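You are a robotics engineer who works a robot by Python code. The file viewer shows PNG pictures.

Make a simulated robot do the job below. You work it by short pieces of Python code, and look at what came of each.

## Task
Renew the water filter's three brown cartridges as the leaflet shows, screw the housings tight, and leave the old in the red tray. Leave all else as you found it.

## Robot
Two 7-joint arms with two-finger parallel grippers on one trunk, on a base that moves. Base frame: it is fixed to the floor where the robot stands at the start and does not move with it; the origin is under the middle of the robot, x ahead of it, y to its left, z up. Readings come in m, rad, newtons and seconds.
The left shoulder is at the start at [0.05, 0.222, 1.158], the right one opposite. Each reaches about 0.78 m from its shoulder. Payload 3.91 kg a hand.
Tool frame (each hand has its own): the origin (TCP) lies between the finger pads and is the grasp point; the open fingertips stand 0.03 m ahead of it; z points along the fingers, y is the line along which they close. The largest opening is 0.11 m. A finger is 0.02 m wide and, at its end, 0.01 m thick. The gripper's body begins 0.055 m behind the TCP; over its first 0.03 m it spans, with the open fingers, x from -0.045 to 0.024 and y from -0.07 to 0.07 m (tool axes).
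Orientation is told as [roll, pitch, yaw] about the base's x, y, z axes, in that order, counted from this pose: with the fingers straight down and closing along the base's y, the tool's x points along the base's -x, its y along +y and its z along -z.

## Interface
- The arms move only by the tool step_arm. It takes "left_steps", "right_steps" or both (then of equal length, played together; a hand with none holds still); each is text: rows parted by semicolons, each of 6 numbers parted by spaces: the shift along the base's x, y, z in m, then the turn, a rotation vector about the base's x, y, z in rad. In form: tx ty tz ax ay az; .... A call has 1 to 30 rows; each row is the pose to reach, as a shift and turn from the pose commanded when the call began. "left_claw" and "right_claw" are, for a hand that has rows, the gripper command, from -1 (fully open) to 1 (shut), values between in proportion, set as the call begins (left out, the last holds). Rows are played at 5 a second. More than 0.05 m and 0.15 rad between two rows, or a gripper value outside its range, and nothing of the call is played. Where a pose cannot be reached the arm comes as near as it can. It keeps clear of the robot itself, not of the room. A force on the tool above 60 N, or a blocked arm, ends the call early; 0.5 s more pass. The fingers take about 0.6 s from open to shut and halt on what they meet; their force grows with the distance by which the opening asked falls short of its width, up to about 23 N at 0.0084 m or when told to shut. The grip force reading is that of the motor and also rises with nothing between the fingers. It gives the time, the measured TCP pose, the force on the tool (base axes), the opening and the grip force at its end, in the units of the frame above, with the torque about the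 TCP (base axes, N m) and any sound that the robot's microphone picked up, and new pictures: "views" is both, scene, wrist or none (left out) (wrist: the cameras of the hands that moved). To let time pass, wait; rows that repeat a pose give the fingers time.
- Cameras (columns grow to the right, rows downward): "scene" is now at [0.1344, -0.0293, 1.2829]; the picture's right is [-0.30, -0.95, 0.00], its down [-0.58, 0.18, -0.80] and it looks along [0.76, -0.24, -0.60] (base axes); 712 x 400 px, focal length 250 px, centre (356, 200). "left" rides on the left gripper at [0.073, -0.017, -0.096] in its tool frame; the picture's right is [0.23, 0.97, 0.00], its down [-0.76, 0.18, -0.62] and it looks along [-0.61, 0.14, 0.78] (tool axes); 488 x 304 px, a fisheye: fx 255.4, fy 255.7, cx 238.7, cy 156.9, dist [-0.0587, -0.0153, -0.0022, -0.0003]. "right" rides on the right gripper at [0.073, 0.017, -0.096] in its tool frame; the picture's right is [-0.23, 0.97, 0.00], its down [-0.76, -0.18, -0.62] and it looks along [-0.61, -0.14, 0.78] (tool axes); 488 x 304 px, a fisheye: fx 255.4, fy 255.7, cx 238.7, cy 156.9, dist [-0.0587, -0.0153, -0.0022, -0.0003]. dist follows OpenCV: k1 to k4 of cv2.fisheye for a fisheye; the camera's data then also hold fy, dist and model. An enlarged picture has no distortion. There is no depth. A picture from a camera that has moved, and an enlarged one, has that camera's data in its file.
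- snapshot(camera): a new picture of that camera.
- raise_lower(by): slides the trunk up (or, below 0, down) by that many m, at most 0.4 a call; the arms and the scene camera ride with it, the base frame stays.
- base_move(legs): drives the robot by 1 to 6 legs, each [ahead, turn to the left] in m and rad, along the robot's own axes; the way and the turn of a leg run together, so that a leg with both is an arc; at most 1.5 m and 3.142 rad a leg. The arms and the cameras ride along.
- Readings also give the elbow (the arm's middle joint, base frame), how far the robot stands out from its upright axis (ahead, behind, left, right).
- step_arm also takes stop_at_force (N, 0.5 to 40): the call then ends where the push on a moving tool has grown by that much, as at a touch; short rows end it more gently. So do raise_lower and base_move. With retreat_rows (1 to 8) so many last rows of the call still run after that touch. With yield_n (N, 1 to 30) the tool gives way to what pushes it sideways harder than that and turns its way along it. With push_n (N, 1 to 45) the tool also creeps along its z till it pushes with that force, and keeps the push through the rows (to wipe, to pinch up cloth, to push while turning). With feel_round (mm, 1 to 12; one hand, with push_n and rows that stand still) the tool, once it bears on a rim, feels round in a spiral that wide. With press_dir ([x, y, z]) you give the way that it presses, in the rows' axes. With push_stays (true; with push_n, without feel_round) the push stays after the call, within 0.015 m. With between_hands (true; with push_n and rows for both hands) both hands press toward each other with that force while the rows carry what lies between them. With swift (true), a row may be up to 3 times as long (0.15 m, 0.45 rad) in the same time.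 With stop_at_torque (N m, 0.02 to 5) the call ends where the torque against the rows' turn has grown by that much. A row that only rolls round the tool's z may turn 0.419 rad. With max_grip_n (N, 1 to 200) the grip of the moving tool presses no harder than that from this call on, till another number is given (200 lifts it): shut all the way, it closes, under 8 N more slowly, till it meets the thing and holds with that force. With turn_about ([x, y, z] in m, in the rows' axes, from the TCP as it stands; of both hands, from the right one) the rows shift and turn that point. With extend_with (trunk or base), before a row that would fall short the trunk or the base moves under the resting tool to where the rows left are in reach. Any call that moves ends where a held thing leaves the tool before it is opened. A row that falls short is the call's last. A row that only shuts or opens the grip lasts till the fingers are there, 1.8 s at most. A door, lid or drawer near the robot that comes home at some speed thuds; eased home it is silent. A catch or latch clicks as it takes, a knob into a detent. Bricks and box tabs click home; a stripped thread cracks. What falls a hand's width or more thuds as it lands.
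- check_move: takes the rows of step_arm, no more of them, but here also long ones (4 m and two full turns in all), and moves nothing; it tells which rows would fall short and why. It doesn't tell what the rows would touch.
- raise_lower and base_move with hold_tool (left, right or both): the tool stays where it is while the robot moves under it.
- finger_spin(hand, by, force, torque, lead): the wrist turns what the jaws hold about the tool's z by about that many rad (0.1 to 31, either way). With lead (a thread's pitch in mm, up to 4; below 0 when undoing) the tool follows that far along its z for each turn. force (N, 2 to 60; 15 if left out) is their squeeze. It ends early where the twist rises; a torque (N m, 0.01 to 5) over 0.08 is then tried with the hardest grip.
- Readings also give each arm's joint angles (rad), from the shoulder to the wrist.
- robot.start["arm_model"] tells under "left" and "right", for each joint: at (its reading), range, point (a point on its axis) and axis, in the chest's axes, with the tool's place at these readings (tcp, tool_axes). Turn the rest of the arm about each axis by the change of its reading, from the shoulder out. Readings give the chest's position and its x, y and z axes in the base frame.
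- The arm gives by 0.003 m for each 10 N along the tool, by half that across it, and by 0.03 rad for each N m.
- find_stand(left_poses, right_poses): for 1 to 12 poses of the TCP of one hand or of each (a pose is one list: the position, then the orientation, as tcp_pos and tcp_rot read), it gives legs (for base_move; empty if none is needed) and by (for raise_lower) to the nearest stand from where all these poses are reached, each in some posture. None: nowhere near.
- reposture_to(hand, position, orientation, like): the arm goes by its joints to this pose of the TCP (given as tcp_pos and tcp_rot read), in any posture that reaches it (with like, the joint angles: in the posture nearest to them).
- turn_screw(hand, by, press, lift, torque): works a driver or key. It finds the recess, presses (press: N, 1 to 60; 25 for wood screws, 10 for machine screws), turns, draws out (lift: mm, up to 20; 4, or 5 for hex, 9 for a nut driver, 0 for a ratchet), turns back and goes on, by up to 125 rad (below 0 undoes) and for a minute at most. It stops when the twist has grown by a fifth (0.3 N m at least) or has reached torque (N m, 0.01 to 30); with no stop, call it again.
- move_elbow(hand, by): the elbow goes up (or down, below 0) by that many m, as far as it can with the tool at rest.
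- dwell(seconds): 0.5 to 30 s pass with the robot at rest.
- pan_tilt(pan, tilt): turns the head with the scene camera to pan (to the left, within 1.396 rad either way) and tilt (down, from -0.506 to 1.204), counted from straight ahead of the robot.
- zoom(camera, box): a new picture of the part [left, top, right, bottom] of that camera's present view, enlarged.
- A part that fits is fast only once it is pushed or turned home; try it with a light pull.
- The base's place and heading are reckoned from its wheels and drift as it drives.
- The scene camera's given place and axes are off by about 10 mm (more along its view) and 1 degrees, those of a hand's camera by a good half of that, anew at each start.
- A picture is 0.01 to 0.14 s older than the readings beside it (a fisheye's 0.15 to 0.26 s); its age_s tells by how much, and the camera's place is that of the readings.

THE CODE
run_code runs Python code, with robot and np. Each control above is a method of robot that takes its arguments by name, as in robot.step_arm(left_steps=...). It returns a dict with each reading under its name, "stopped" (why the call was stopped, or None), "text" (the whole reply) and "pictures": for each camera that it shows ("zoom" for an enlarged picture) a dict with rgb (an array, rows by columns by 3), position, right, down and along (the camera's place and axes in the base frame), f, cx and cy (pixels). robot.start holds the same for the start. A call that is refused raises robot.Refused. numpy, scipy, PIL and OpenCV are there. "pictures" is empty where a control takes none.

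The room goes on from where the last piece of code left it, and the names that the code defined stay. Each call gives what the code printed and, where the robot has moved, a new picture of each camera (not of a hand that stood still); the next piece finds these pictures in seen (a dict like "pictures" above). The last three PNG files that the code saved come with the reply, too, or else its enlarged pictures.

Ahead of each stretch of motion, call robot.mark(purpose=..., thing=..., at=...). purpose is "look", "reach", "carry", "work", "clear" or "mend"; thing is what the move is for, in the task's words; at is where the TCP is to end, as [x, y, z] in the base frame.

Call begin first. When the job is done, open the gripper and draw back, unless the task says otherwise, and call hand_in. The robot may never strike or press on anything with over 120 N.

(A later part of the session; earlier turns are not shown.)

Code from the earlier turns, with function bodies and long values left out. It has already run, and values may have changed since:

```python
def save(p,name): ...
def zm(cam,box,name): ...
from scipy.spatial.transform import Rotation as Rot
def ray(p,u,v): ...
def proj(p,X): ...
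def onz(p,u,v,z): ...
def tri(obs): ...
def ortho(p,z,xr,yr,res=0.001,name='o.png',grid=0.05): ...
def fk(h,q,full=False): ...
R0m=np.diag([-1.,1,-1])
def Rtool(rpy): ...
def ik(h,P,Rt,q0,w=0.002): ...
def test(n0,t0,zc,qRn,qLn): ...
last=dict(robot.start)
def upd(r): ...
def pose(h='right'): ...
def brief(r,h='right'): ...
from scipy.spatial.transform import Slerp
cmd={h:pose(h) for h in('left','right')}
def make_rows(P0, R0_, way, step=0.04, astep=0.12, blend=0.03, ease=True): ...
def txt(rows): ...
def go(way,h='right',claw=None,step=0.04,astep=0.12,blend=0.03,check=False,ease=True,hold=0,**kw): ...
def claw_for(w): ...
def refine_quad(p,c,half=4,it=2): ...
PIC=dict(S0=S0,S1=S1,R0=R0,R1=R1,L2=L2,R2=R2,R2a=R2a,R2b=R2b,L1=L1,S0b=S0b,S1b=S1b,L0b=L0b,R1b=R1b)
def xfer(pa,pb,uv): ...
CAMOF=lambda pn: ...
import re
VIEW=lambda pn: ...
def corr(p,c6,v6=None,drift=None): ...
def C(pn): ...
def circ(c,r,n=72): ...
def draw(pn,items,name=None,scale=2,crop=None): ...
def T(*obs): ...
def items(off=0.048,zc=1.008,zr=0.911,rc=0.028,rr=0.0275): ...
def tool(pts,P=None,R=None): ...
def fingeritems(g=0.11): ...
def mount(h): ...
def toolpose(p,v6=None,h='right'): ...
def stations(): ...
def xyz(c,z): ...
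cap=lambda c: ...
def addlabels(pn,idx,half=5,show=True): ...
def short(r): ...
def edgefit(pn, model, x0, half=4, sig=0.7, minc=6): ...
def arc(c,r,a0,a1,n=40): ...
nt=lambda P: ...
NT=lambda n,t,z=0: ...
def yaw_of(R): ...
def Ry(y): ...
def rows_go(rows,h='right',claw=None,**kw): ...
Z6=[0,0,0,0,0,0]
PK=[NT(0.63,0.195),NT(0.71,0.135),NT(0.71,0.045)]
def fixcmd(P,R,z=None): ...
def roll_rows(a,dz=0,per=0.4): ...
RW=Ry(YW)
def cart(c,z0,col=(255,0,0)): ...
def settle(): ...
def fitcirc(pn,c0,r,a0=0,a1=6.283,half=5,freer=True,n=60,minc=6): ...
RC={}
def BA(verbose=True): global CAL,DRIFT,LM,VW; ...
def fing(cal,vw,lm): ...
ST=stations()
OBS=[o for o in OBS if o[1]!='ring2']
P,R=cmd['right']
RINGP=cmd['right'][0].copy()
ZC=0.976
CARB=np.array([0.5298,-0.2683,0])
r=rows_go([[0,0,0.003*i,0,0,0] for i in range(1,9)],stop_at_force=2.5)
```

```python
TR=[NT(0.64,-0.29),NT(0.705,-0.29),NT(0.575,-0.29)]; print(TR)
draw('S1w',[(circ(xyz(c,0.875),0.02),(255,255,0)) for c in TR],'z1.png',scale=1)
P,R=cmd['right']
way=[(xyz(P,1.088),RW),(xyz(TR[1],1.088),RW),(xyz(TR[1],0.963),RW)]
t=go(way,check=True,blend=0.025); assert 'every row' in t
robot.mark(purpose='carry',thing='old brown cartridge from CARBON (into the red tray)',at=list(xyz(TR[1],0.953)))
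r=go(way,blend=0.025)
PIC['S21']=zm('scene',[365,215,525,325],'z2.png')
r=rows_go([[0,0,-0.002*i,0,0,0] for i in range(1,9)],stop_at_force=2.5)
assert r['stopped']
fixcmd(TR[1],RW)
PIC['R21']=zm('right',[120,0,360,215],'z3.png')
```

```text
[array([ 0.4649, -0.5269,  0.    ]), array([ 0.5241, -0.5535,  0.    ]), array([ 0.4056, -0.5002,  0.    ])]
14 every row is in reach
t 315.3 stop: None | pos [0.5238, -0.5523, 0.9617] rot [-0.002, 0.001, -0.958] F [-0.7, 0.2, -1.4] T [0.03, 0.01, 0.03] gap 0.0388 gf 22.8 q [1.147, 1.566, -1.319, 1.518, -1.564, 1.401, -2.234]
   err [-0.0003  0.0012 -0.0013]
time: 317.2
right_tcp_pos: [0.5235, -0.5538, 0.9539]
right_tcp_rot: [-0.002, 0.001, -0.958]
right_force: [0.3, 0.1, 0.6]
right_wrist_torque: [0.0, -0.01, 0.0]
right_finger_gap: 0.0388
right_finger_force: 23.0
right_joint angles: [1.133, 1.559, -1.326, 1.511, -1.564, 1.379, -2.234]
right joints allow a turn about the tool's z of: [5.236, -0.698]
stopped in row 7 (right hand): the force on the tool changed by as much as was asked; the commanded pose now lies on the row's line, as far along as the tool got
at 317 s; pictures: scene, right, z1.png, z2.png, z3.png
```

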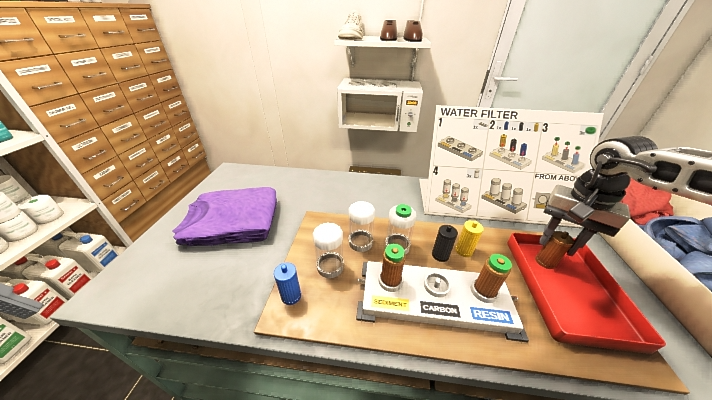

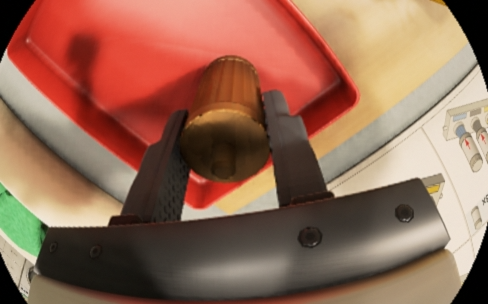

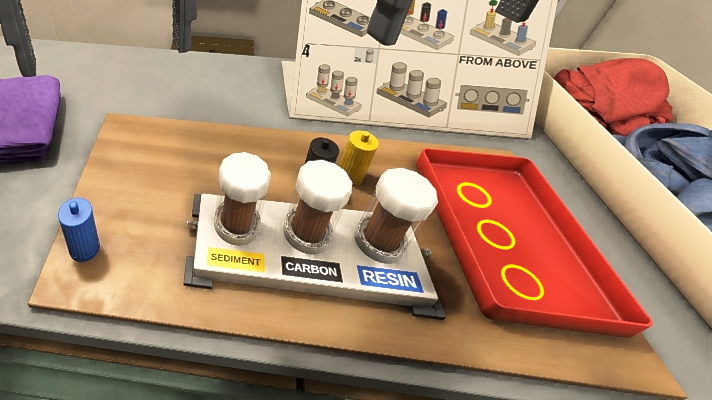

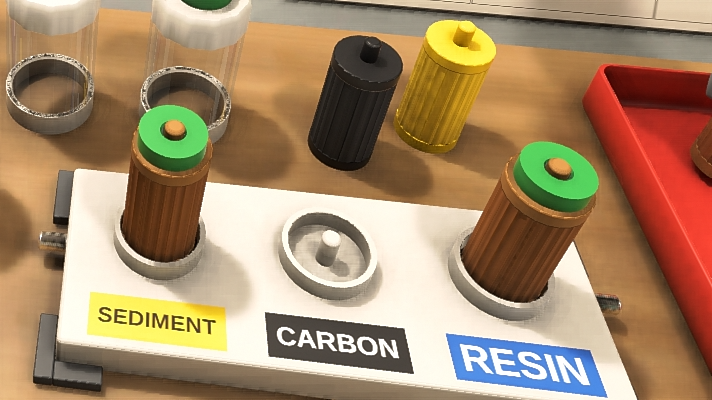

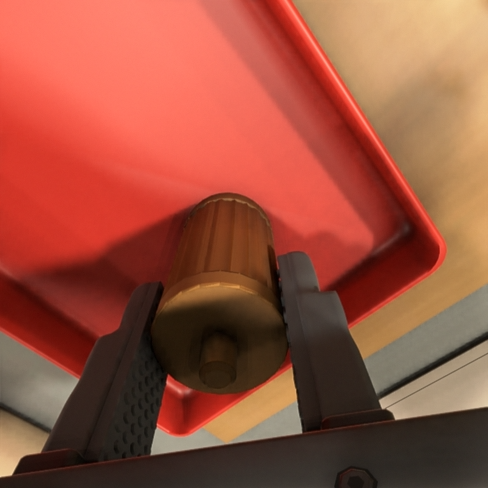

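```python
def old_to_tray(c,dst,name,zt,zapp):
    P=cmd['right'][0]
    robot.mark(purpose='clear',thing='old brown cartridge in the red tray',at=list(xyz(P,1.02)))
    rows_go([Z6],claw=claw_for(0.058))
    robot.mark(purpose='reach',thing='old brown cartridge at '+name,at=list(xyz(c,ZC)))
    way=[(xyz(P,zapp),RW),(xyz(c,zapp),RW),(xyz(c,ZC),RW)]
    assert 'every row' in go(way,check=True,blend=0.02)
    r=go(way,blend=0.02); assert not r['stopped']
    r=rows_go([Z6],claw=1); assert abs(r['right_finger_gap']-0.039)<0.002
    p=zm('right',[150,20,330,200],'z1.png')
    robot.mark(purpose='carry',thing='old brown cartridge from %s (into the red tray)'%name,at=list(xyz(dst,0.954)))
    way=[(xyz(c,zt),RW),(xyz(dst,zt),RW),(xyz(dst,0.960),RW)]
    assert 'every row' in go(way,check=True,blend=0.02)
    r=go(way,blend=0.02,step=0.035); assert not r['stopped']
    r=rows_go([[0,0,-0.002*i,0,0,0] for i in range(1,7)],stop_at_force=2.5); assert r['stopped']
    fixcmd(dst,RW)
    return p
PIC['R22']=old_to_tray(np.array([0.4927,-0.3495,0]),TR[2],'RESIN',1.035,1.045)
PIC['R23']=zm('right',[150,20,330,200],'z2.png')
```

```text
t 317.8 stop: None | pos [0.5234, -0.5539, 0.9538] rot [-0.002, 0.001, -0.958] F [0.2, -0.5, -0.3] T [0.01, -0.01, 0.01] gap 0.058 gf 0.1 q [1.133, 1.559, -1.326, 1.511, -1.564, 1.379, -2.236]
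   err [-0.0007 -0.0004 -0.0001] ['right_mean force: [0.3, 0.22, -0.12]']
11 every row is in reach
t 320.5 stop: None | pos [0.4932, -0.3491, 0.9749] rot [-0.002, 0.001, -0.958] F [0.4, -0.2, -0.2] T [-0.02, -0.01, -0.04] gap 0.058 gf 0.0 q [1.075, 1.492, -1.206, 2.189, -1.674, 1.489, -1.492]
   err [ 0.0005  0.0004 -0.0011]
t 321.4 stop: None | pos [0.4931, -0.3491, 0.9751] rot [-0.002, 0.001, -0.958] F [0.5, -0.8, 0.4] T [0.02, -0.01, 0.01] gap 0.0391 gf 22.8 q [1.075, 1.494, -1.206, 2.19, -1.674, 1.489, -1.492]
   err [ 0.0004  0.0004 -0.0009] ['right_mean force: [0.03, -0.03, 0.21]']
9 every row is in reach
t 323.8 stop: None | pos [0.4047, -0.5009, 0.9591] rot [-0.002, 0.001, -0.958] F [0.5, 0.2, -0.5] T [-0.01, -0.01, 0.01] gap 0.0391 gf 23.4 q [1.152, 1.965, -1.477, 2.044, -1.562, 1.241, -2.101]
   err [-0.0009 -0.0007 -0.0009]
time: 325.4
right_tcp_pos: [0.4049, -0.5005, 0.9518]
right_tcp_rot: [-0.002, 0.001, -0.958]
right_force: [0.8, -0.1, -0.3]
right_wrist_torque: [0.0, -0.03, 0.01]
right_finger_gap: 0.0394
right_finger_force: 23.4
right_joint angles: [1.143, 1.958, -1.492, 2.042, -1.573, 1.216, -2.096]
right joints allow a turn about the tool's z of: [5.061, -0.873]
stopped in row 6 (right hand): the force on the tool changed by as much as was asked; the commanded pose now lies on the row's line, as far along as the tool got
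at 325 s; pictures: scene, right, z1.png, z2.png
```

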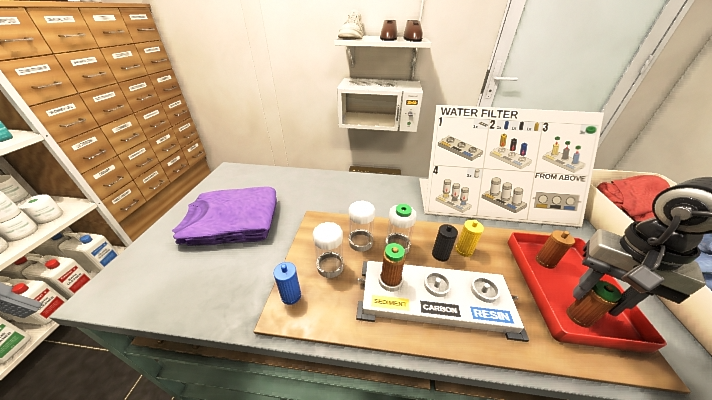

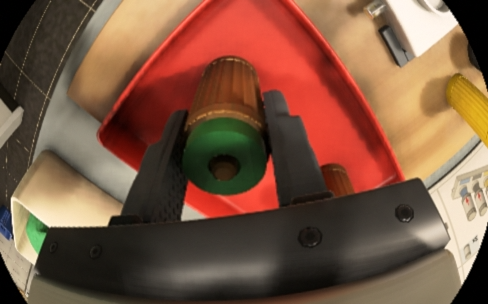

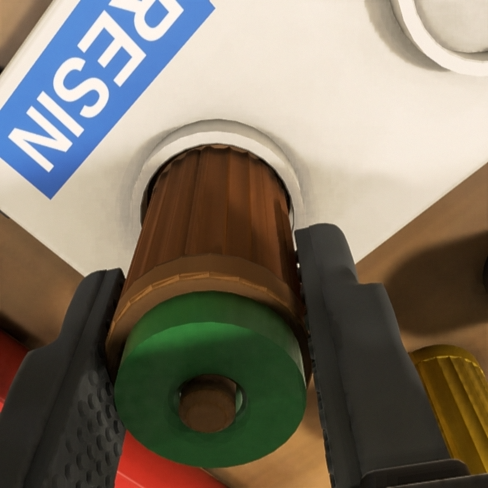

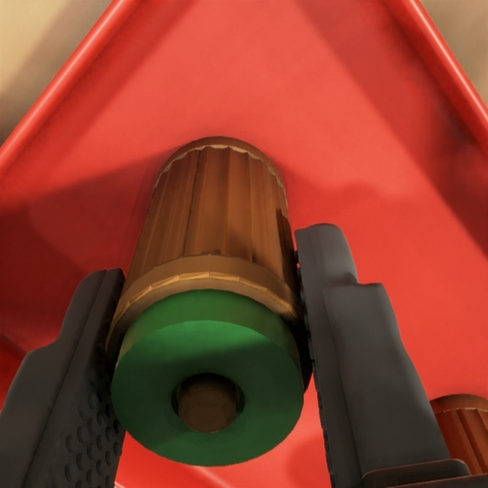

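```python
TRP={2:cmd['right'][0].copy()}
PIC['R24']=old_to_tray(np.array([0.567,-0.1847,0]),TR[0],'SEDIMENT',1.06,1.045)
TRP[0]=cmd['right'][0].copy()
robot.mark(purpose='clear',thing='old brown cartridge in the red tray',at=list(xyz(TR[0],1.02)))
r=rows_go([Z6],claw=claw_for(0.056))
PIC['S25']=zm('scene',[365,215,525,325],'z2.png')
PIC['L25']=zm('left',[212,135,297,220],'z3.png')
```

```text
t 325.9 stop: None | pos [0.4048, -0.5005, 0.9517] rot [-0.002, 0.001, -0.958] F [0.3, 1.0, 0.3] T [0.01, -0.01, -0.02] gap 0.0582 gf 0.1 q [1.143, 1.958, -1.492, 2.042, -1.573, 1.215, -2.096]
   err [-0.0008 -0.0003 -0.0001] ['right_mean force: [0.14, -0.12, 0.09]']
14 every row is in reach
t 329.1 stop: None | pos [0.5691, -0.1848, 0.9748] rot [-0.004, 0.001, -0.958] F [0.5, 1.0, -0.3] T [0.01, 0.0, 0.01] gap 0.0582 gf 0.1 q [1.244, 0.843, -1.309, 1.988, -1.759, 1.672, -1.079]
   err [ 0.0021 -0.0001 -0.0012]
t 330.1 stop: None | pos [0.5668, -0.1847, 0.9765] rot [-0.006, -0.002, -0.957] F [-3.2, -1.2, 0.8] T [-0.06, 0.14, -0.04] gap 0.0392 gf 23.1 q [1.246, 0.845, -1.309, 1.991, -1.758, 1.679, -1.077]
   err [-0.0002  0.      0.0005] ['right_mean force: [-2.35, -1.04, 0.65]']
15 every row is in reach
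t 334.0 stop: None | pos [0.4653, -0.5261, 0.9606] rot [-0.001, -0.001, -0.959] F [-0.3, 0.1, -1.8] T [-0.01, 0.01, 0.01] gap 0.0392 gf 23.1 q [1.124, 1.777, -1.368, 1.815, -1.543, 1.319, -2.142]
   err [0.0004 0.0008 0.0006]
time: 335.5
right_tcp_pos: [0.4663, -0.5271, 0.9544]
right_tcp_rot: [-0.001, -0.001, -0.959]
right_force: [0.3, 0.3, -0.2]
right_wrist_torque: [-0.04, -0.02, 0.0]
right_finger_gap: 0.0392
right_finger_force: 23.0
right_joint angles: [1.114, 1.768, -1.377, 1.806, -1.546, 1.3, -2.143]
right joints allow a turn about the tool's z of: [5.061, -0.873]
stopped in row 5 (right hand): the force on the tool changed by as much as was asked; the commanded pose now lies on the row's line, as far along as the tool got
t 336.2 stop: None | pos [0.4663, -0.5271, 0.9544] rot [-0.001, -0.001, -0.959] F [0.6, 0.5, 0.3] T [0.0, -0.01, 0.01] gap 0.0563 gf 0.1 q [1.114, 1.77, -1.377, 1.806, -1.546, 1.3, -2.143]
   err [ 0.0014 -0.0002  0.    ] ['right_mean force: [-0.04, -0.1, -0.05]']
at 336 s; pictures: scene, right, z1.png, z2.png, z3.png
```

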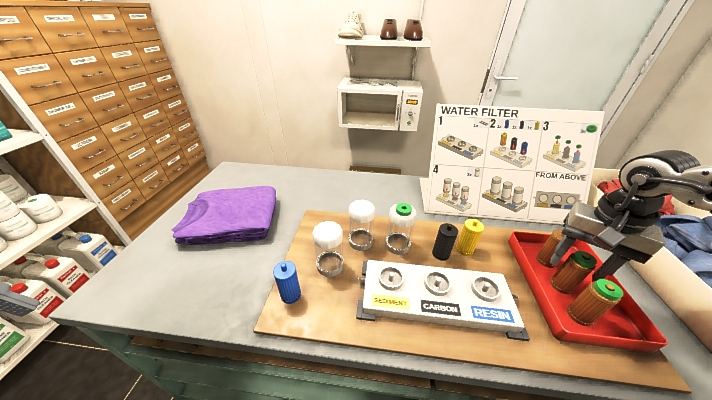

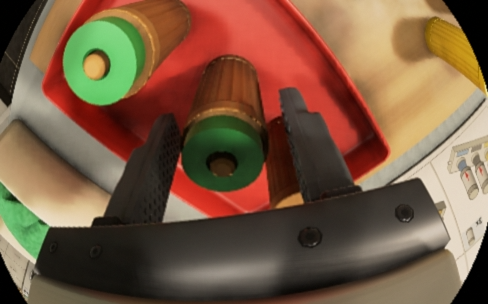

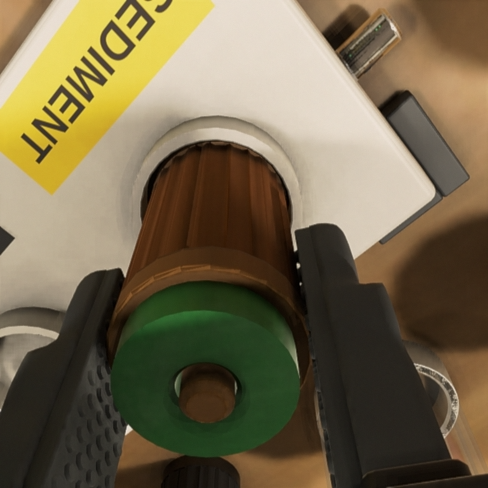

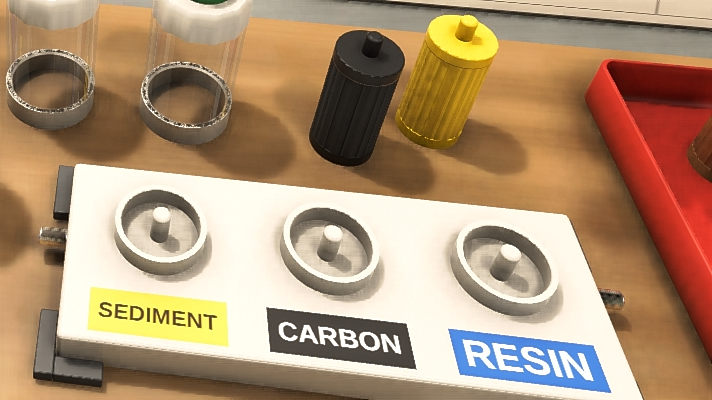

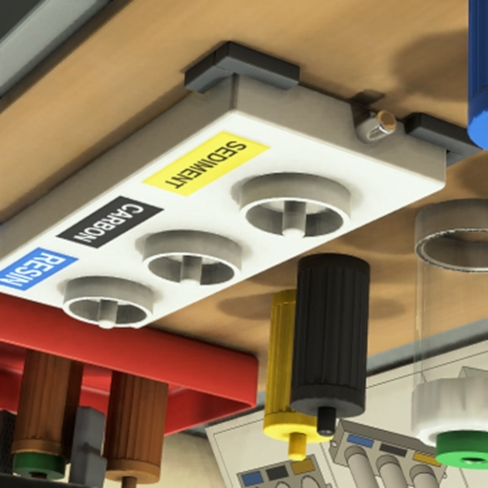

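```python
PIC['S25b']=zm('scene',[250,245,340,315],'z0.png')
PIC['L25b']=zm('left',[275,95,340,175],'z0.png')
addlabels('S25',[0,1,2],3); addlabels('L25',[0,1],4); addlabels('R24',[0],5) if False else None
BA(False); ST=stations(); print(ST)
NEW={'yel':np.array([0.6096,-0.3976,0.952]),'blk':np.array([0.6137,-0.3353,0.952]),'blue':np.array([0.603,0.0096,0.952])}
for k,pn in (('yel','S25'),('blk','S25'),('blk','R13'),('blue','S25b'),('blue','S12')):
    c0=NEW[k].copy()
    if k=='blue': c0=T(('L25b',250,330),('S25b',355,120))[0] if False else np.array([0.6,0.0095,0.952])
    c,rr,e=fitcirc(pn,c0,0.0195,half=7); c,rr,e=fitcirc(pn,c,rr,half=3); print(k,pn,c,rr,e); RC[(pn,k)]=(c,rr)
for i in range(3):
    c,rr,e=fitcirc('S25',xyz(ST[i],0.910),0.0215,half=2.5); print('collar inner',i,c-xyz(ST[i],0.910),rr,e)
print('peg',T(('S25',161,211),('L25',293,234)),T(('S25',333,231),('L25',190,283)),T(('S25',511,251),('L25',106,325)))
draw('S25',[(circ(c,rr),(255,0,0)) for k,(c,rr) in RC.items() if k[0]=='S25']+[(circ(xyz(c,0.910),0.0215),(255,0,0)) for c in ST],'z1.png')
draw('S25b',[(circ(c,rr),(255,0,0)) for k,(c,rr) in RC.items() if k[1]=='blue'],'z2.png',scale=1)
draw('L25b',[(circ(c,rr),(255,0,0)) for k,(c,rr) in RC.items() if k[1]=='blue'],'z3.png');
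```

```text
S25 0 [[-0.4, 0.0], [-0.5, -0.2], [-0.4, -0.2], [-0.6, -0.1]]
S25 1 [[-0.4, -0.2], [-0.6, -0.5], [-0.6, -0.4], [-0.5, -0.2]]
S25 2 [[-0.6, -0.3], [-0.9, -0.6], [-0.9, -0.7], [-0.5, -0.3]]
L25 0 [[-0.6, -0.2], [-1.0, -0.0], [-0.7, 0.1], [-0.2, -0.0]]
L25 1 [[-0.9, 0.1], [-0.7, -0.1], [-0.9, 0.0], [-0.9, 0.2]]
[array([ 0.5667, -0.1857,  0.8983]), array([ 0.5297, -0.2677,  0.8983]), array([ 0.4928, -0.3498,  0.8983])]
yel S25 [ 0.6088 -0.3979  0.952 ] 0.01996027503261406 0.5094883721909697
blk S25 [ 0.6131 -0.3357  0.952 ] 0.01971597798350104 0.5670203552959778
blk R13 [ 0.6134 -0.3358  0.952 ] 0.019529110212894978 0.5295832579252926
blue S25b [0.6029 0.0091 0.952 ] 0.019947148474622166 0.8026077743768288
blue S12 [0.6054 0.0095 0.952 ] 0.021592931649648945 0.9980072956033986
collar inner 0 [-0.0002  0.0002  0.    ] 0.02140035238208106 0.1676800404943777
collar inner 1 [-0.0002  0.0003  0.    ] 0.021379115293510803 0.14284586043413552
collar inner 2 [-0.0001  0.0004  0.    ] 0.02138206106732084 0.1359824470936619
peg (array([ 0.5674, -0.1855,  0.9175]), [0.0006454963392102879, 0.0006454963392102124]) (array([ 0.5303, -0.268 ,  0.9167]), [0.00034118577961277644, 0.0003411857796127544]) (array([ 0.4929, -0.3497,  0.9175]), [6.141805430402345e-05, 6.141805430401077e-05])
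at 336 s; pictures: z1.png, z2.png, z3.png
```

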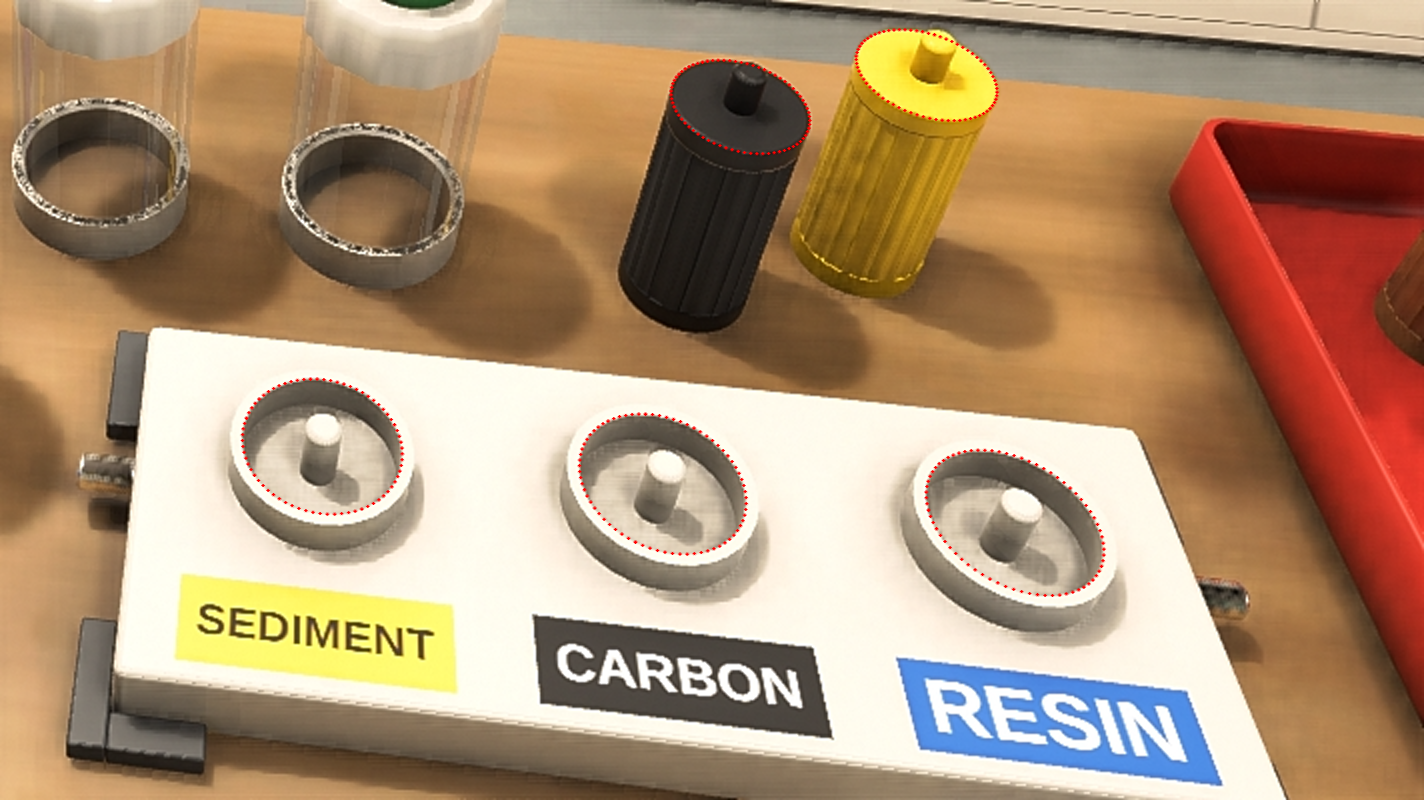

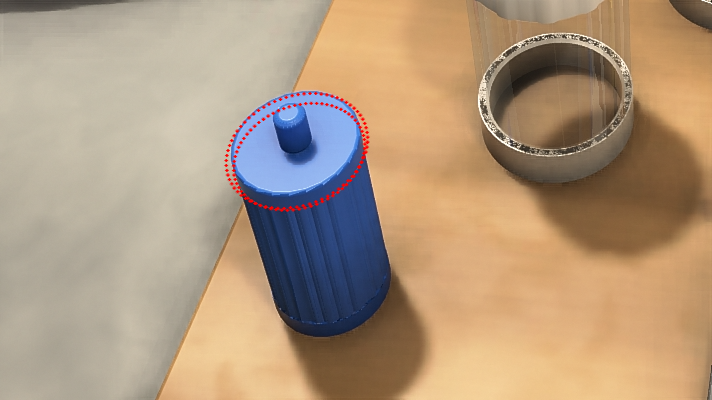

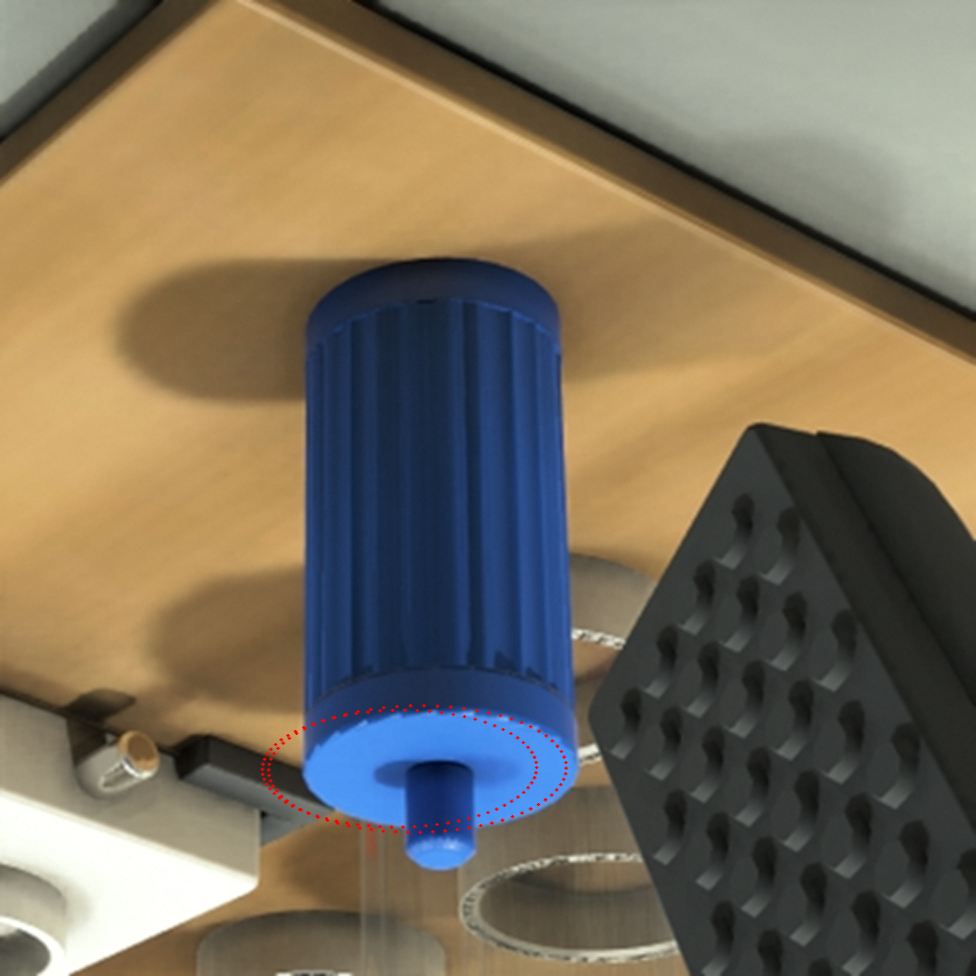

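```python
OBS=[o for o in OBS if o[1]!='blue']
b,e=T(('S25b',289,114),('L25b',220,426)); print(b,e)
for pn in('S25b','L25b'):
    c,rr,e=fitcirc(pn,xyz(b,0.952),0.0198,half=3); print(pn,c,rr,e)
NEW={'yel':np.array([0.6089,-0.3979,0.952]),'blk':np.array([0.6132,-0.3357,0.952]),'blue':xyz(b,0.952)}
ZN=0.950
c=NEW['yel']; P=cmd['right'][0]
robot.mark(purpose='reach',thing='new yellow cartridge',at=list(xyz(c,ZN)))
way=[(xyz(P,1.022),RW),(xyz(c,1.022),RW),(xyz(c,ZN),RW)]
assert 'every row' in go(way,check=True,blend=0.02)
r=go(way,blend=0.02,hold=1)
PIC['R26']=zm('right',[150,20,330,200],'z0.png')
draw('R26',[(circ(c,0.0198),(255,0,0))]+fingeritems(last['right_finger_gap']),'z1.png');
```

```text
[0.6089 0.0097 0.9649] [0.00013511117819720408, 0.0001351111781972497]
S25b [0.6085 0.0098 0.952 ] 0.019772572675091925 0.5824891065275877
L25b [0.6088 0.0102 0.952 ] 0.01989160957103504 0.548212277415645
10 every row is in reach
t 338.6 stop: None | pos [0.607, -0.3972, 0.9493] rot [-0.001, -0.001, -0.959] F [-0.8, -0.6, -0.9] T [0.0, 0.04, 0.01] gap 0.0563 gf 0.0 q [1.119, 1.203, -1.196, 1.639, -1.733, 1.532, -1.777]
   err [-0.0019  0.0007 -0.0007]
at 339 s; pictures: scene, right, z0.png, z1.png
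```

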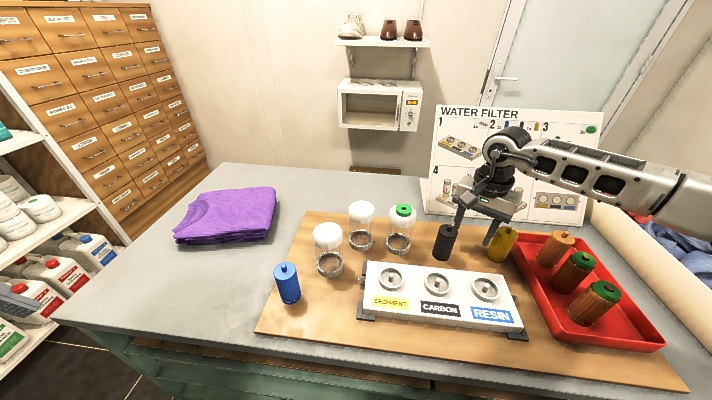

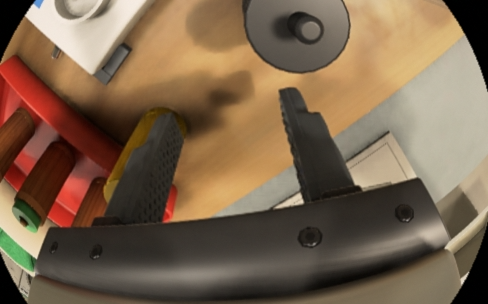

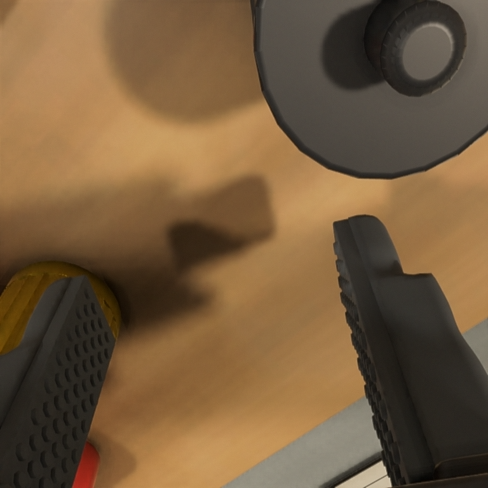

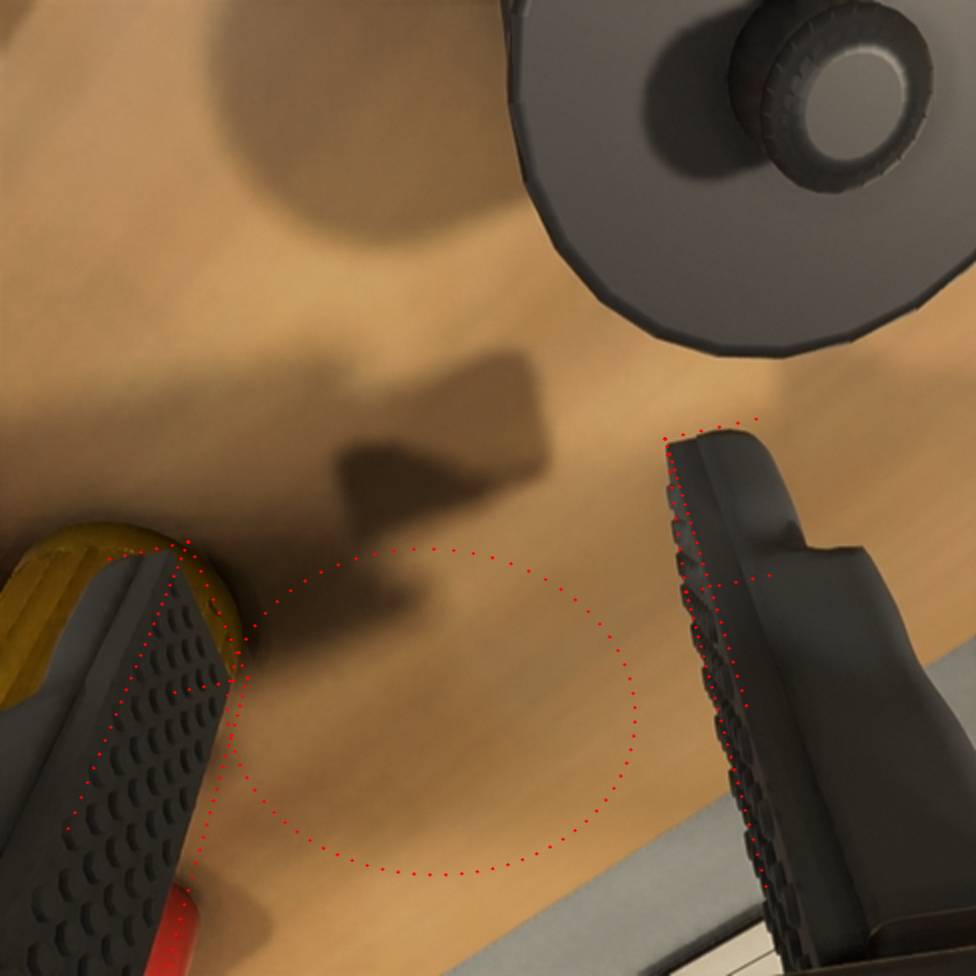

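```python
print(r['text'])
rr_=settle(); print(rr_['text'])
PIC['S27']=zm('scene',[425,195,555,290],'z1.png')
PIC['L27']=zm('left',[225,160,290,220],'z2.png')
PIC['R27']=zm('right',[40,60,240,230],'z3.png')
```

```text
time: 338.6
left_tcp_pos: [0.4789, 0.2818, 1.0945]
left_tcp_rot: [-0.002, -0.45, -1.697]
left_force: [-0.3, -0.5, 0.1]
left_wrist_torque: [-0.02, -0.03, -0.01]
left_finger_gap: 0.1101
left_finger_force: 0.1
left_joint angles: [1.285, 1.522, -1.042, 2.168, 2.084, -1.543, -1.005]
left_elbow: [0.2536, 0.5204, 1.2027]
right_tcp_pos: [0.607, -0.3972, 0.9493]
right_tcp_rot: [-0.001, -0.001, -0.959]
right_force: [-0.8, -0.6, -0.9]
right_wrist_torque: [0.0, 0.04, 0.01]
right_finger_gap: 0.0563
right_finger_force: 0.0
right_joint angles: [1.119, 1.203, -1.196, 1.639, -1.733, 1.532, -1.777]
right_elbow: [0.3373, -0.491, 1.1534]
right joints allow a turn about the tool's z of: [4.712, -1.222]
trunk travel left (down, up): [-0.442, 0.04]
robot x, y, heading: [0.1685, 0.0012, -0.006]
stands out: [0.497, 0.293, 0.581, 0.556]
chest position: [0.1708, 0.001, 1.2022]
chest axes: [[1.0, -0.0024, 0.0], [0.0024, 1.0, 0.0], [0.0, 0.0, 1.0]]
head pan, tilt: [-0.3, 0.649]
t 339.1 stop: None | pos [0.6068, -0.3972, 0.9498] rot [-0.001, -0.001, -0.959] F [0.1, -0.6, -0.2] T [0.03, -0.02, -0.02] gap 0.0563 gf 0.0 q [1.119, 1.203, -1.196, 1.641, -1.733, 1.532, -1.777]
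   err [-0.0021  0.0007 -0.0002] meanF [-0.01, -0.38, 0.01] chest [0.1708, 0.0009, 1.2022]
time: 339.1
left_tcp_pos: [0.4789, 0.2818, 1.0946]
left_tcp_rot: [-0.002, -0.45, -1.697]
left_force: [-0.2, -1.0, 0.1]
left_mean force: [0.19, -0.04, 0.18]
left_wrist_torque: [0.03, 0.0, 0.01]
left_finger_gap: 0.1101
left_finger_force: 0.1
left_joint angles: [1.286, 1.522, -1.042, 2.168, 2.084, -1.543, -1.005]
left_elbow: [0.2536, 0.5204, 1.2027]
right_tcp_pos: [0.6068, -0.3972, 0.9498]
right_tcp_rot: [-0.001, -0.001, -0.959]
right_force: [0.1, -0.6, -0.2]
right_mean force: [-0.01, -0.38, 0.01]
right_wrist_torque: [0.03, -0.02, -0.02]
right_finger_gap: 0.0563
right_finger_force: 0.0
right_joint angles: [1.119, 1.203, -1.196, 1.641, -1.733, 1.532, -1.777]
right_elbow: [0.3373, -0.491, 1.1534]
trunk travel left (down, up): [-0.442, 0.04]
robot x, y, heading: [0.1685, 0.0012, -0.006]
stands out: [0.497, 0.293, 0.581, 0.556]
chest position: [0.1708, 0.0009, 1.2022]
chest axes: [[1.0, -0.0024, 0.0], [0.0024, 1.0, 0.0], [0.0, 0.0, 1.0]]
head pan, tilt: [-0.302, 0.649]
at 339 s; pictures: scene, z1.png, z2.png, z3.png
```

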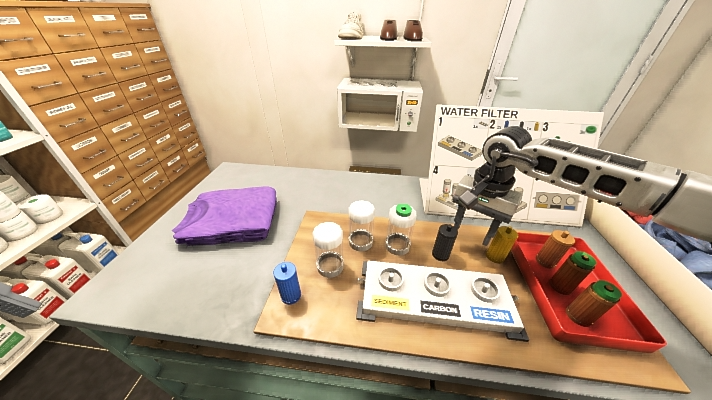

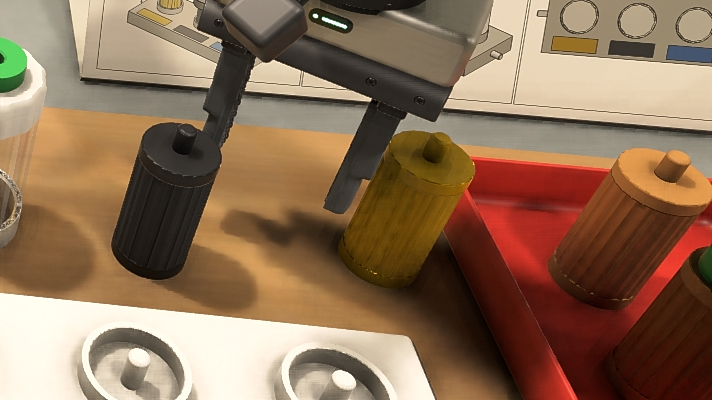

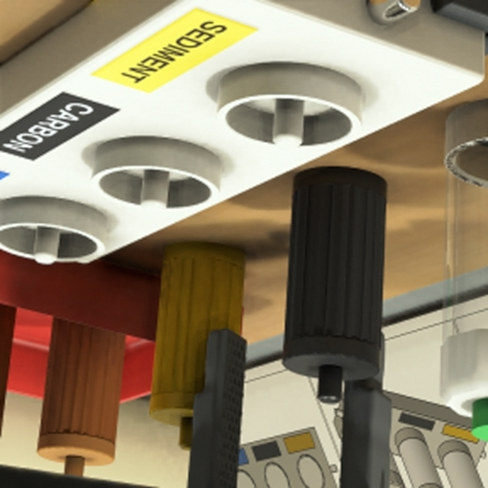

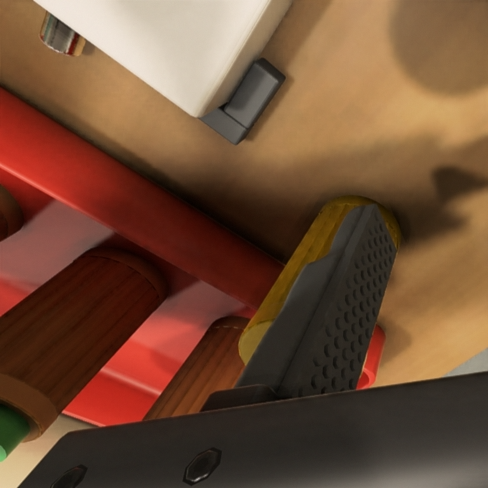

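```python
X,e=T(('S27',441,139),('L27',186,445)); print(X,e)
c,rr,e=fitcirc('S27',xyz(X,0.952),0.0198,half=5); print(c,rr,e)
Ptool=cmd['right'][0]; print('in tool frame',RW.T@(c-Ptool),'moved',c-NEW['yel'])
rows=make_rows(TRP[0],RW,way,0.04,0.12,0.02)
print(np.array(rows)[:,:3]+TRP[0])
c2,rr,e=fitcirc('S27',NEW['blk'],0.0198,half=4); print('black',c2-NEW['blk'])
draw('S27',[(circ(c,0.0198),(255,0,0)),(circ(xyz(c,0.872),0.0198),(255,0,0)),(circ(NEW['blk'],0.0198),(255,0,0)),(circ(xyz(NEW['yel'],0.872),0.0198),(0,255,0))]+[(circ(xyz(t_,0.956),0.0198),(0,255,255)) for t_ in TR],'z1.png');
```

```text
[ 0.5698 -0.4532  0.9657] [0.00044692985213375065, 0.000446929852133718]
[ 0.5713 -0.4551  0.952 ] 0.019665982369451333 0.7599203287190546
in tool frame [-0.0251 -0.0636 -0.002 ] moved [-0.0376 -0.0572  0.    ]
[[ 0.4649 -0.5269  0.9747]
 [ 0.4657 -0.5261  1.0106]
 [ 0.4848 -0.5091  1.022 ]
 [ 0.5123 -0.4844  1.022 ]
 [ 0.5399 -0.4597  1.022 ]
 [ 0.5675 -0.435   1.022 ]
 [ 0.595  -0.4103  1.022 ]
 [ 0.6089 -0.3979  1.0036]
 [ 0.6089 -0.3979  0.9666]
 [ 0.6089 -0.3979  0.95  ]]
black [0.     0.0001 0.    ]
at 339 s; pictures: z1.png
```

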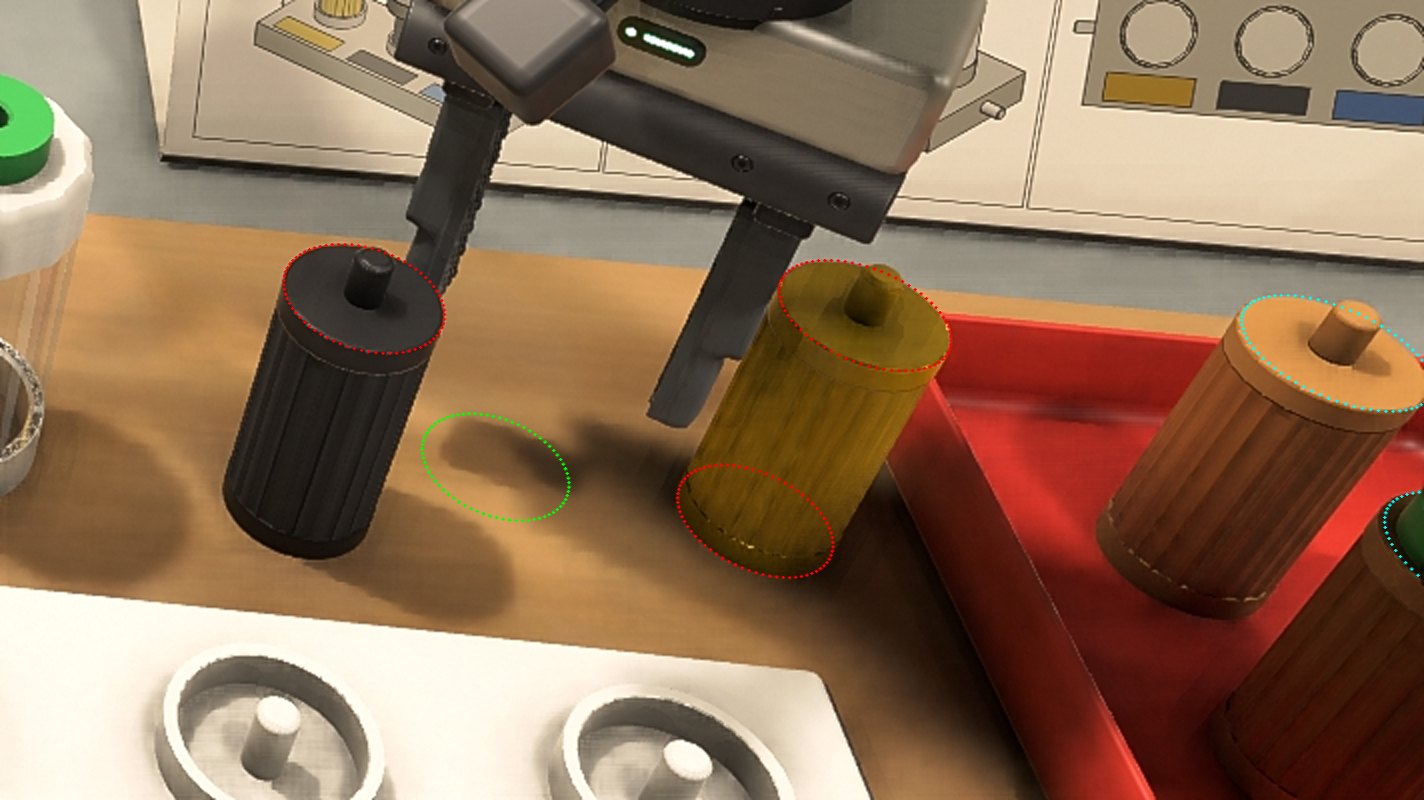

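```python
def make_rows(P0,R0_,way,step=0.04,astep=0.12,blend=0.03,ease=True,vc=0.5):
    Ps=[np.array(P0,float)]+[np.array(w[0],float) for w in way]; Rs=[R0_]+[w[1] for w in way]
    segs=[max(np.linalg.norm(Ps[i+1]-Ps[i]),Rot.from_matrix(Rs[i+1]@Rs[i].T).magnitude()*step/astep,1e-6) for i in range(len(way))]
    S=np.r_[0,np.cumsum(segs)]; sl=Slerp(S,Rot.from_matrix(np.array(Rs)))
    lin=lambda s: np.array([np.interp(s,S,[p[k] for p in Ps]) for k in range(3)])
    def at(s):
        for i in range(1,len(S)-1):
            b=min(blend,segs[i-1]/2,segs[i]/2)
            if abs(s-S[i])<b:
                u=(s-S[i]+b)/(2*b); return (1-u)**2*lin(S[i]-b)+2*u*(1-u)*Ps[i]+u*u*lin(S[i]+b)
        return lin(s)
    L=S[-1]; g=np.linspace(0,L,600); v=np.full_like(g,step)
    if ease:
        lim=[(0,0.35*step),(L,0.15*step)]+[(S[i],vc*step) for i in range(1,len(S)-1)]
        for s0,v0 in lim: v=np.minimum(v,np.sqrt(v0**2+2*0.011*np.abs(g-s0)))
    tt_=np.r_[0,np.cumsum(np.diff(g)/(0.5*(v[1:]+v[:-1])))]; n=max(1,int(np.ceil(tt_[-1]-1e-6)))
    ss=np.clip(np.interp(np.arange(1,n+1)/n*tt_[-1],tt_,g),0,L)
    return [np.r_[at(s)-Ps[0],Rot.from_matrix(sl(s).as_matrix()@R0_.T).as_rotvec()] for s in ss]
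NEW['yel']=c.copy(); P=cmd['right'][0]
robot.mark(purpose='mend',thing='new yellow cartridge (it was shifted; come over it anew)',at=list(xyz(c,1.01)))
way=[(xyz(P,1.025),RW),(xyz(c,1.025),RW),(xyz(c,1.01),RW)]
assert 'every row' in go(way,check=True,blend=0.015)
r=go(way,blend=0.015,hold=1)
PIC['R28']=zm('right',[150,0,330,180],'z0.png')
draw('R28',[(circ(c,0.0198),(255,0,0))]+fingeritems(last['right_finger_gap']),'z1.png')
print(fitcirc('R28',c,0.0198,half=8))
```

```text
7 every row is in reach
t 341.0 stop: None | pos [0.5707, -0.4535, 1.011] rot [0.003, -0.002, -0.957] F [-0.2, 0.6, 0.7] T [0.03, 0.01, 0.02] gap 0.0563 gf 0.0 q [1.173, 1.391, -1.119, 1.681, -1.635, 1.635, -1.915]
   err [-0.0006  0.0016  0.001 ]
(array([ 0.5707, -0.4554,  0.952 ]), np.float64(0.019867403106896536), 0.6240601325814052)
at 341 s; pictures: scene, right, z0.png, z1.png
```

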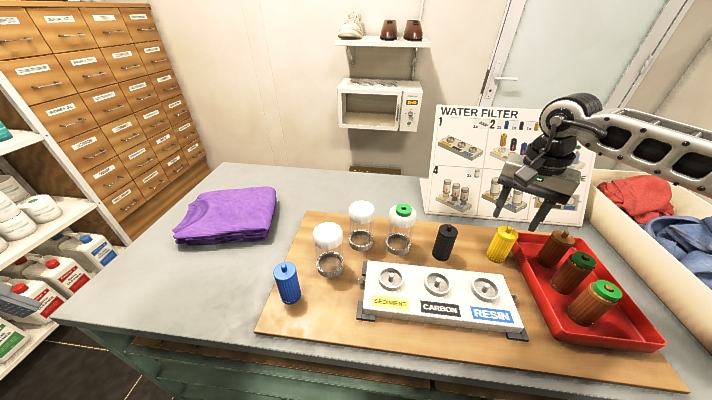

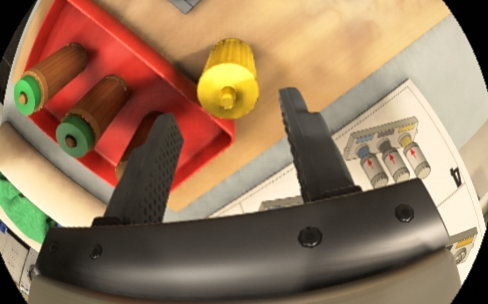

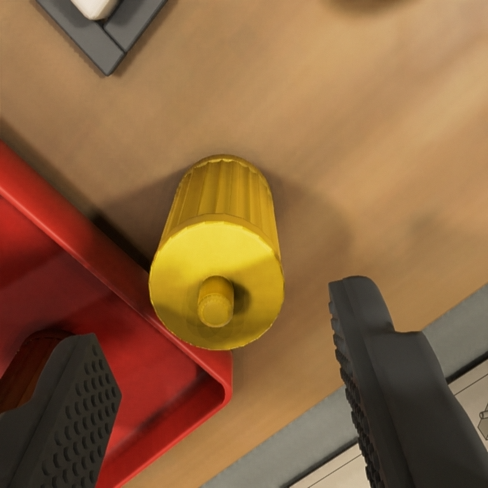

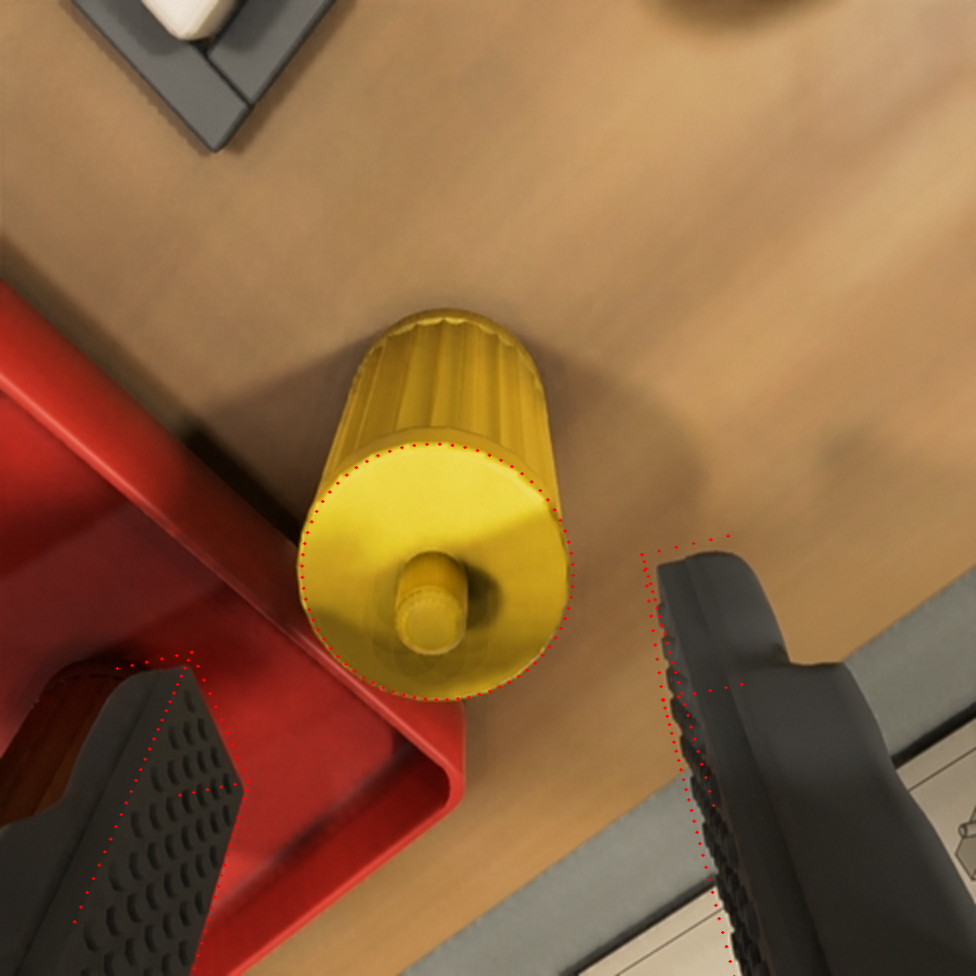

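```python
def TC(p):
    # the right hand camera's picture, with its place given in the tool frame (z flipped to point up, as in the base frame at yaw 0)
    mp,mR=mount('right'); q=dict(p); Rb=R0m@mR
    q.update(position=R0m@mp,right=Rb[:,0],down=Rb[:,1],along=Rb[:,2]); return q
def asT(pn):
    PIC['R99'+pn]=TC(PIC[pn]); return 'R99'+pn
_VIEW=lambda pn: re.match(r'[SRL]\d+',pn).group(0)
def VIEW(pn): return _VIEW(pn)
def inhand(pn,ztop=0.002,show=None):
    t=asT(pn)
    x,e=edgefit(t,lambda x:arc(x,0.0198,0,6.283,70),[0,0,ztop],half=10); x,e=edgefit(t,lambda x:arc(x,0.0198,0,6.283,70),x,half=3)
    zb=x[2]-0.08
    b,e2=edgefit(t,lambda y:arc([y[0],y[1],zb+0.0005],0.0198,np.pi-1.0,np.pi+1.0,40),x[:2],half=5)
    if show: draw(t,[(circ(x,0.0198),(255,0,0)),(circ([b[0],b[1],zb],0.0198),(0,255,0))],show)
    print('top',x,round(e,2),'bottom',b,round(e2,2)); return x,np.array([b[0],b[1],zb])
c=np.array([0.5709,-0.4553,0.952])
robot.mark(purpose='reach',thing='new yellow cartridge',at=list(xyz(c,ZN)))
r=go([(xyz(c,ZN),RW)],step=0.03,hold=1)
PIC['R29']=zm('right',[150,20,330,200],'z0.png')
x,b=inhand('R29',show='z1.png')
if np.hypot(*x[:2])<0.004:
    r=rows_go([Z6],claw=1)
    PIC['R30']=zm('right',[150,20,330,200],'z0.png')
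    x,b=inhand('R30',show='z1.png')
print('old one, seated:'); inhand('R19',show='z2.png');
```

```text
t 342.2 stop: None | pos [0.5706, -0.4553, 0.9499] rot [0.0, -0.003, -0.96] F [1.3, 0.2, 0.4] T [0.0, -0.03, 0.01] gap 0.0563 gf 0.0 q [1.056, 1.377, -1.176, 1.656, -1.677, 1.466, -1.92]
   err [-0.0003  0.     -0.0001]
top [-0.0009 -0.0005 -0.    ] 0.6 bottom [-0.0008 -0.0002] 0.46
t 343.2 stop: None | pos [0.5704, -0.4555, 0.9499] rot [0.0, -0.003, -0.96] F [0.6, 0.3, -0.3] T [-0.03, 0.02, -0.02] gap 0.0388 gf 23.1 q [1.054, 1.377, -1.176, 1.656, -1.677, 1.466, -1.922]
   err [-0.0005 -0.0002 -0.0001] ['right_mean force: [-0.31, -0.36, 0.0]']
top [-0.0012 -0.      0.0025] 0.84 bottom [-0.0011  0.0002] 0.46
old one, seated:
top [-0.0006 -0.      0.0021] 0.73 bottom [ 0.0002 -0.0006] 0.96
at 343 s; pictures: scene, right, z0.png, z1.png, z2.png
```

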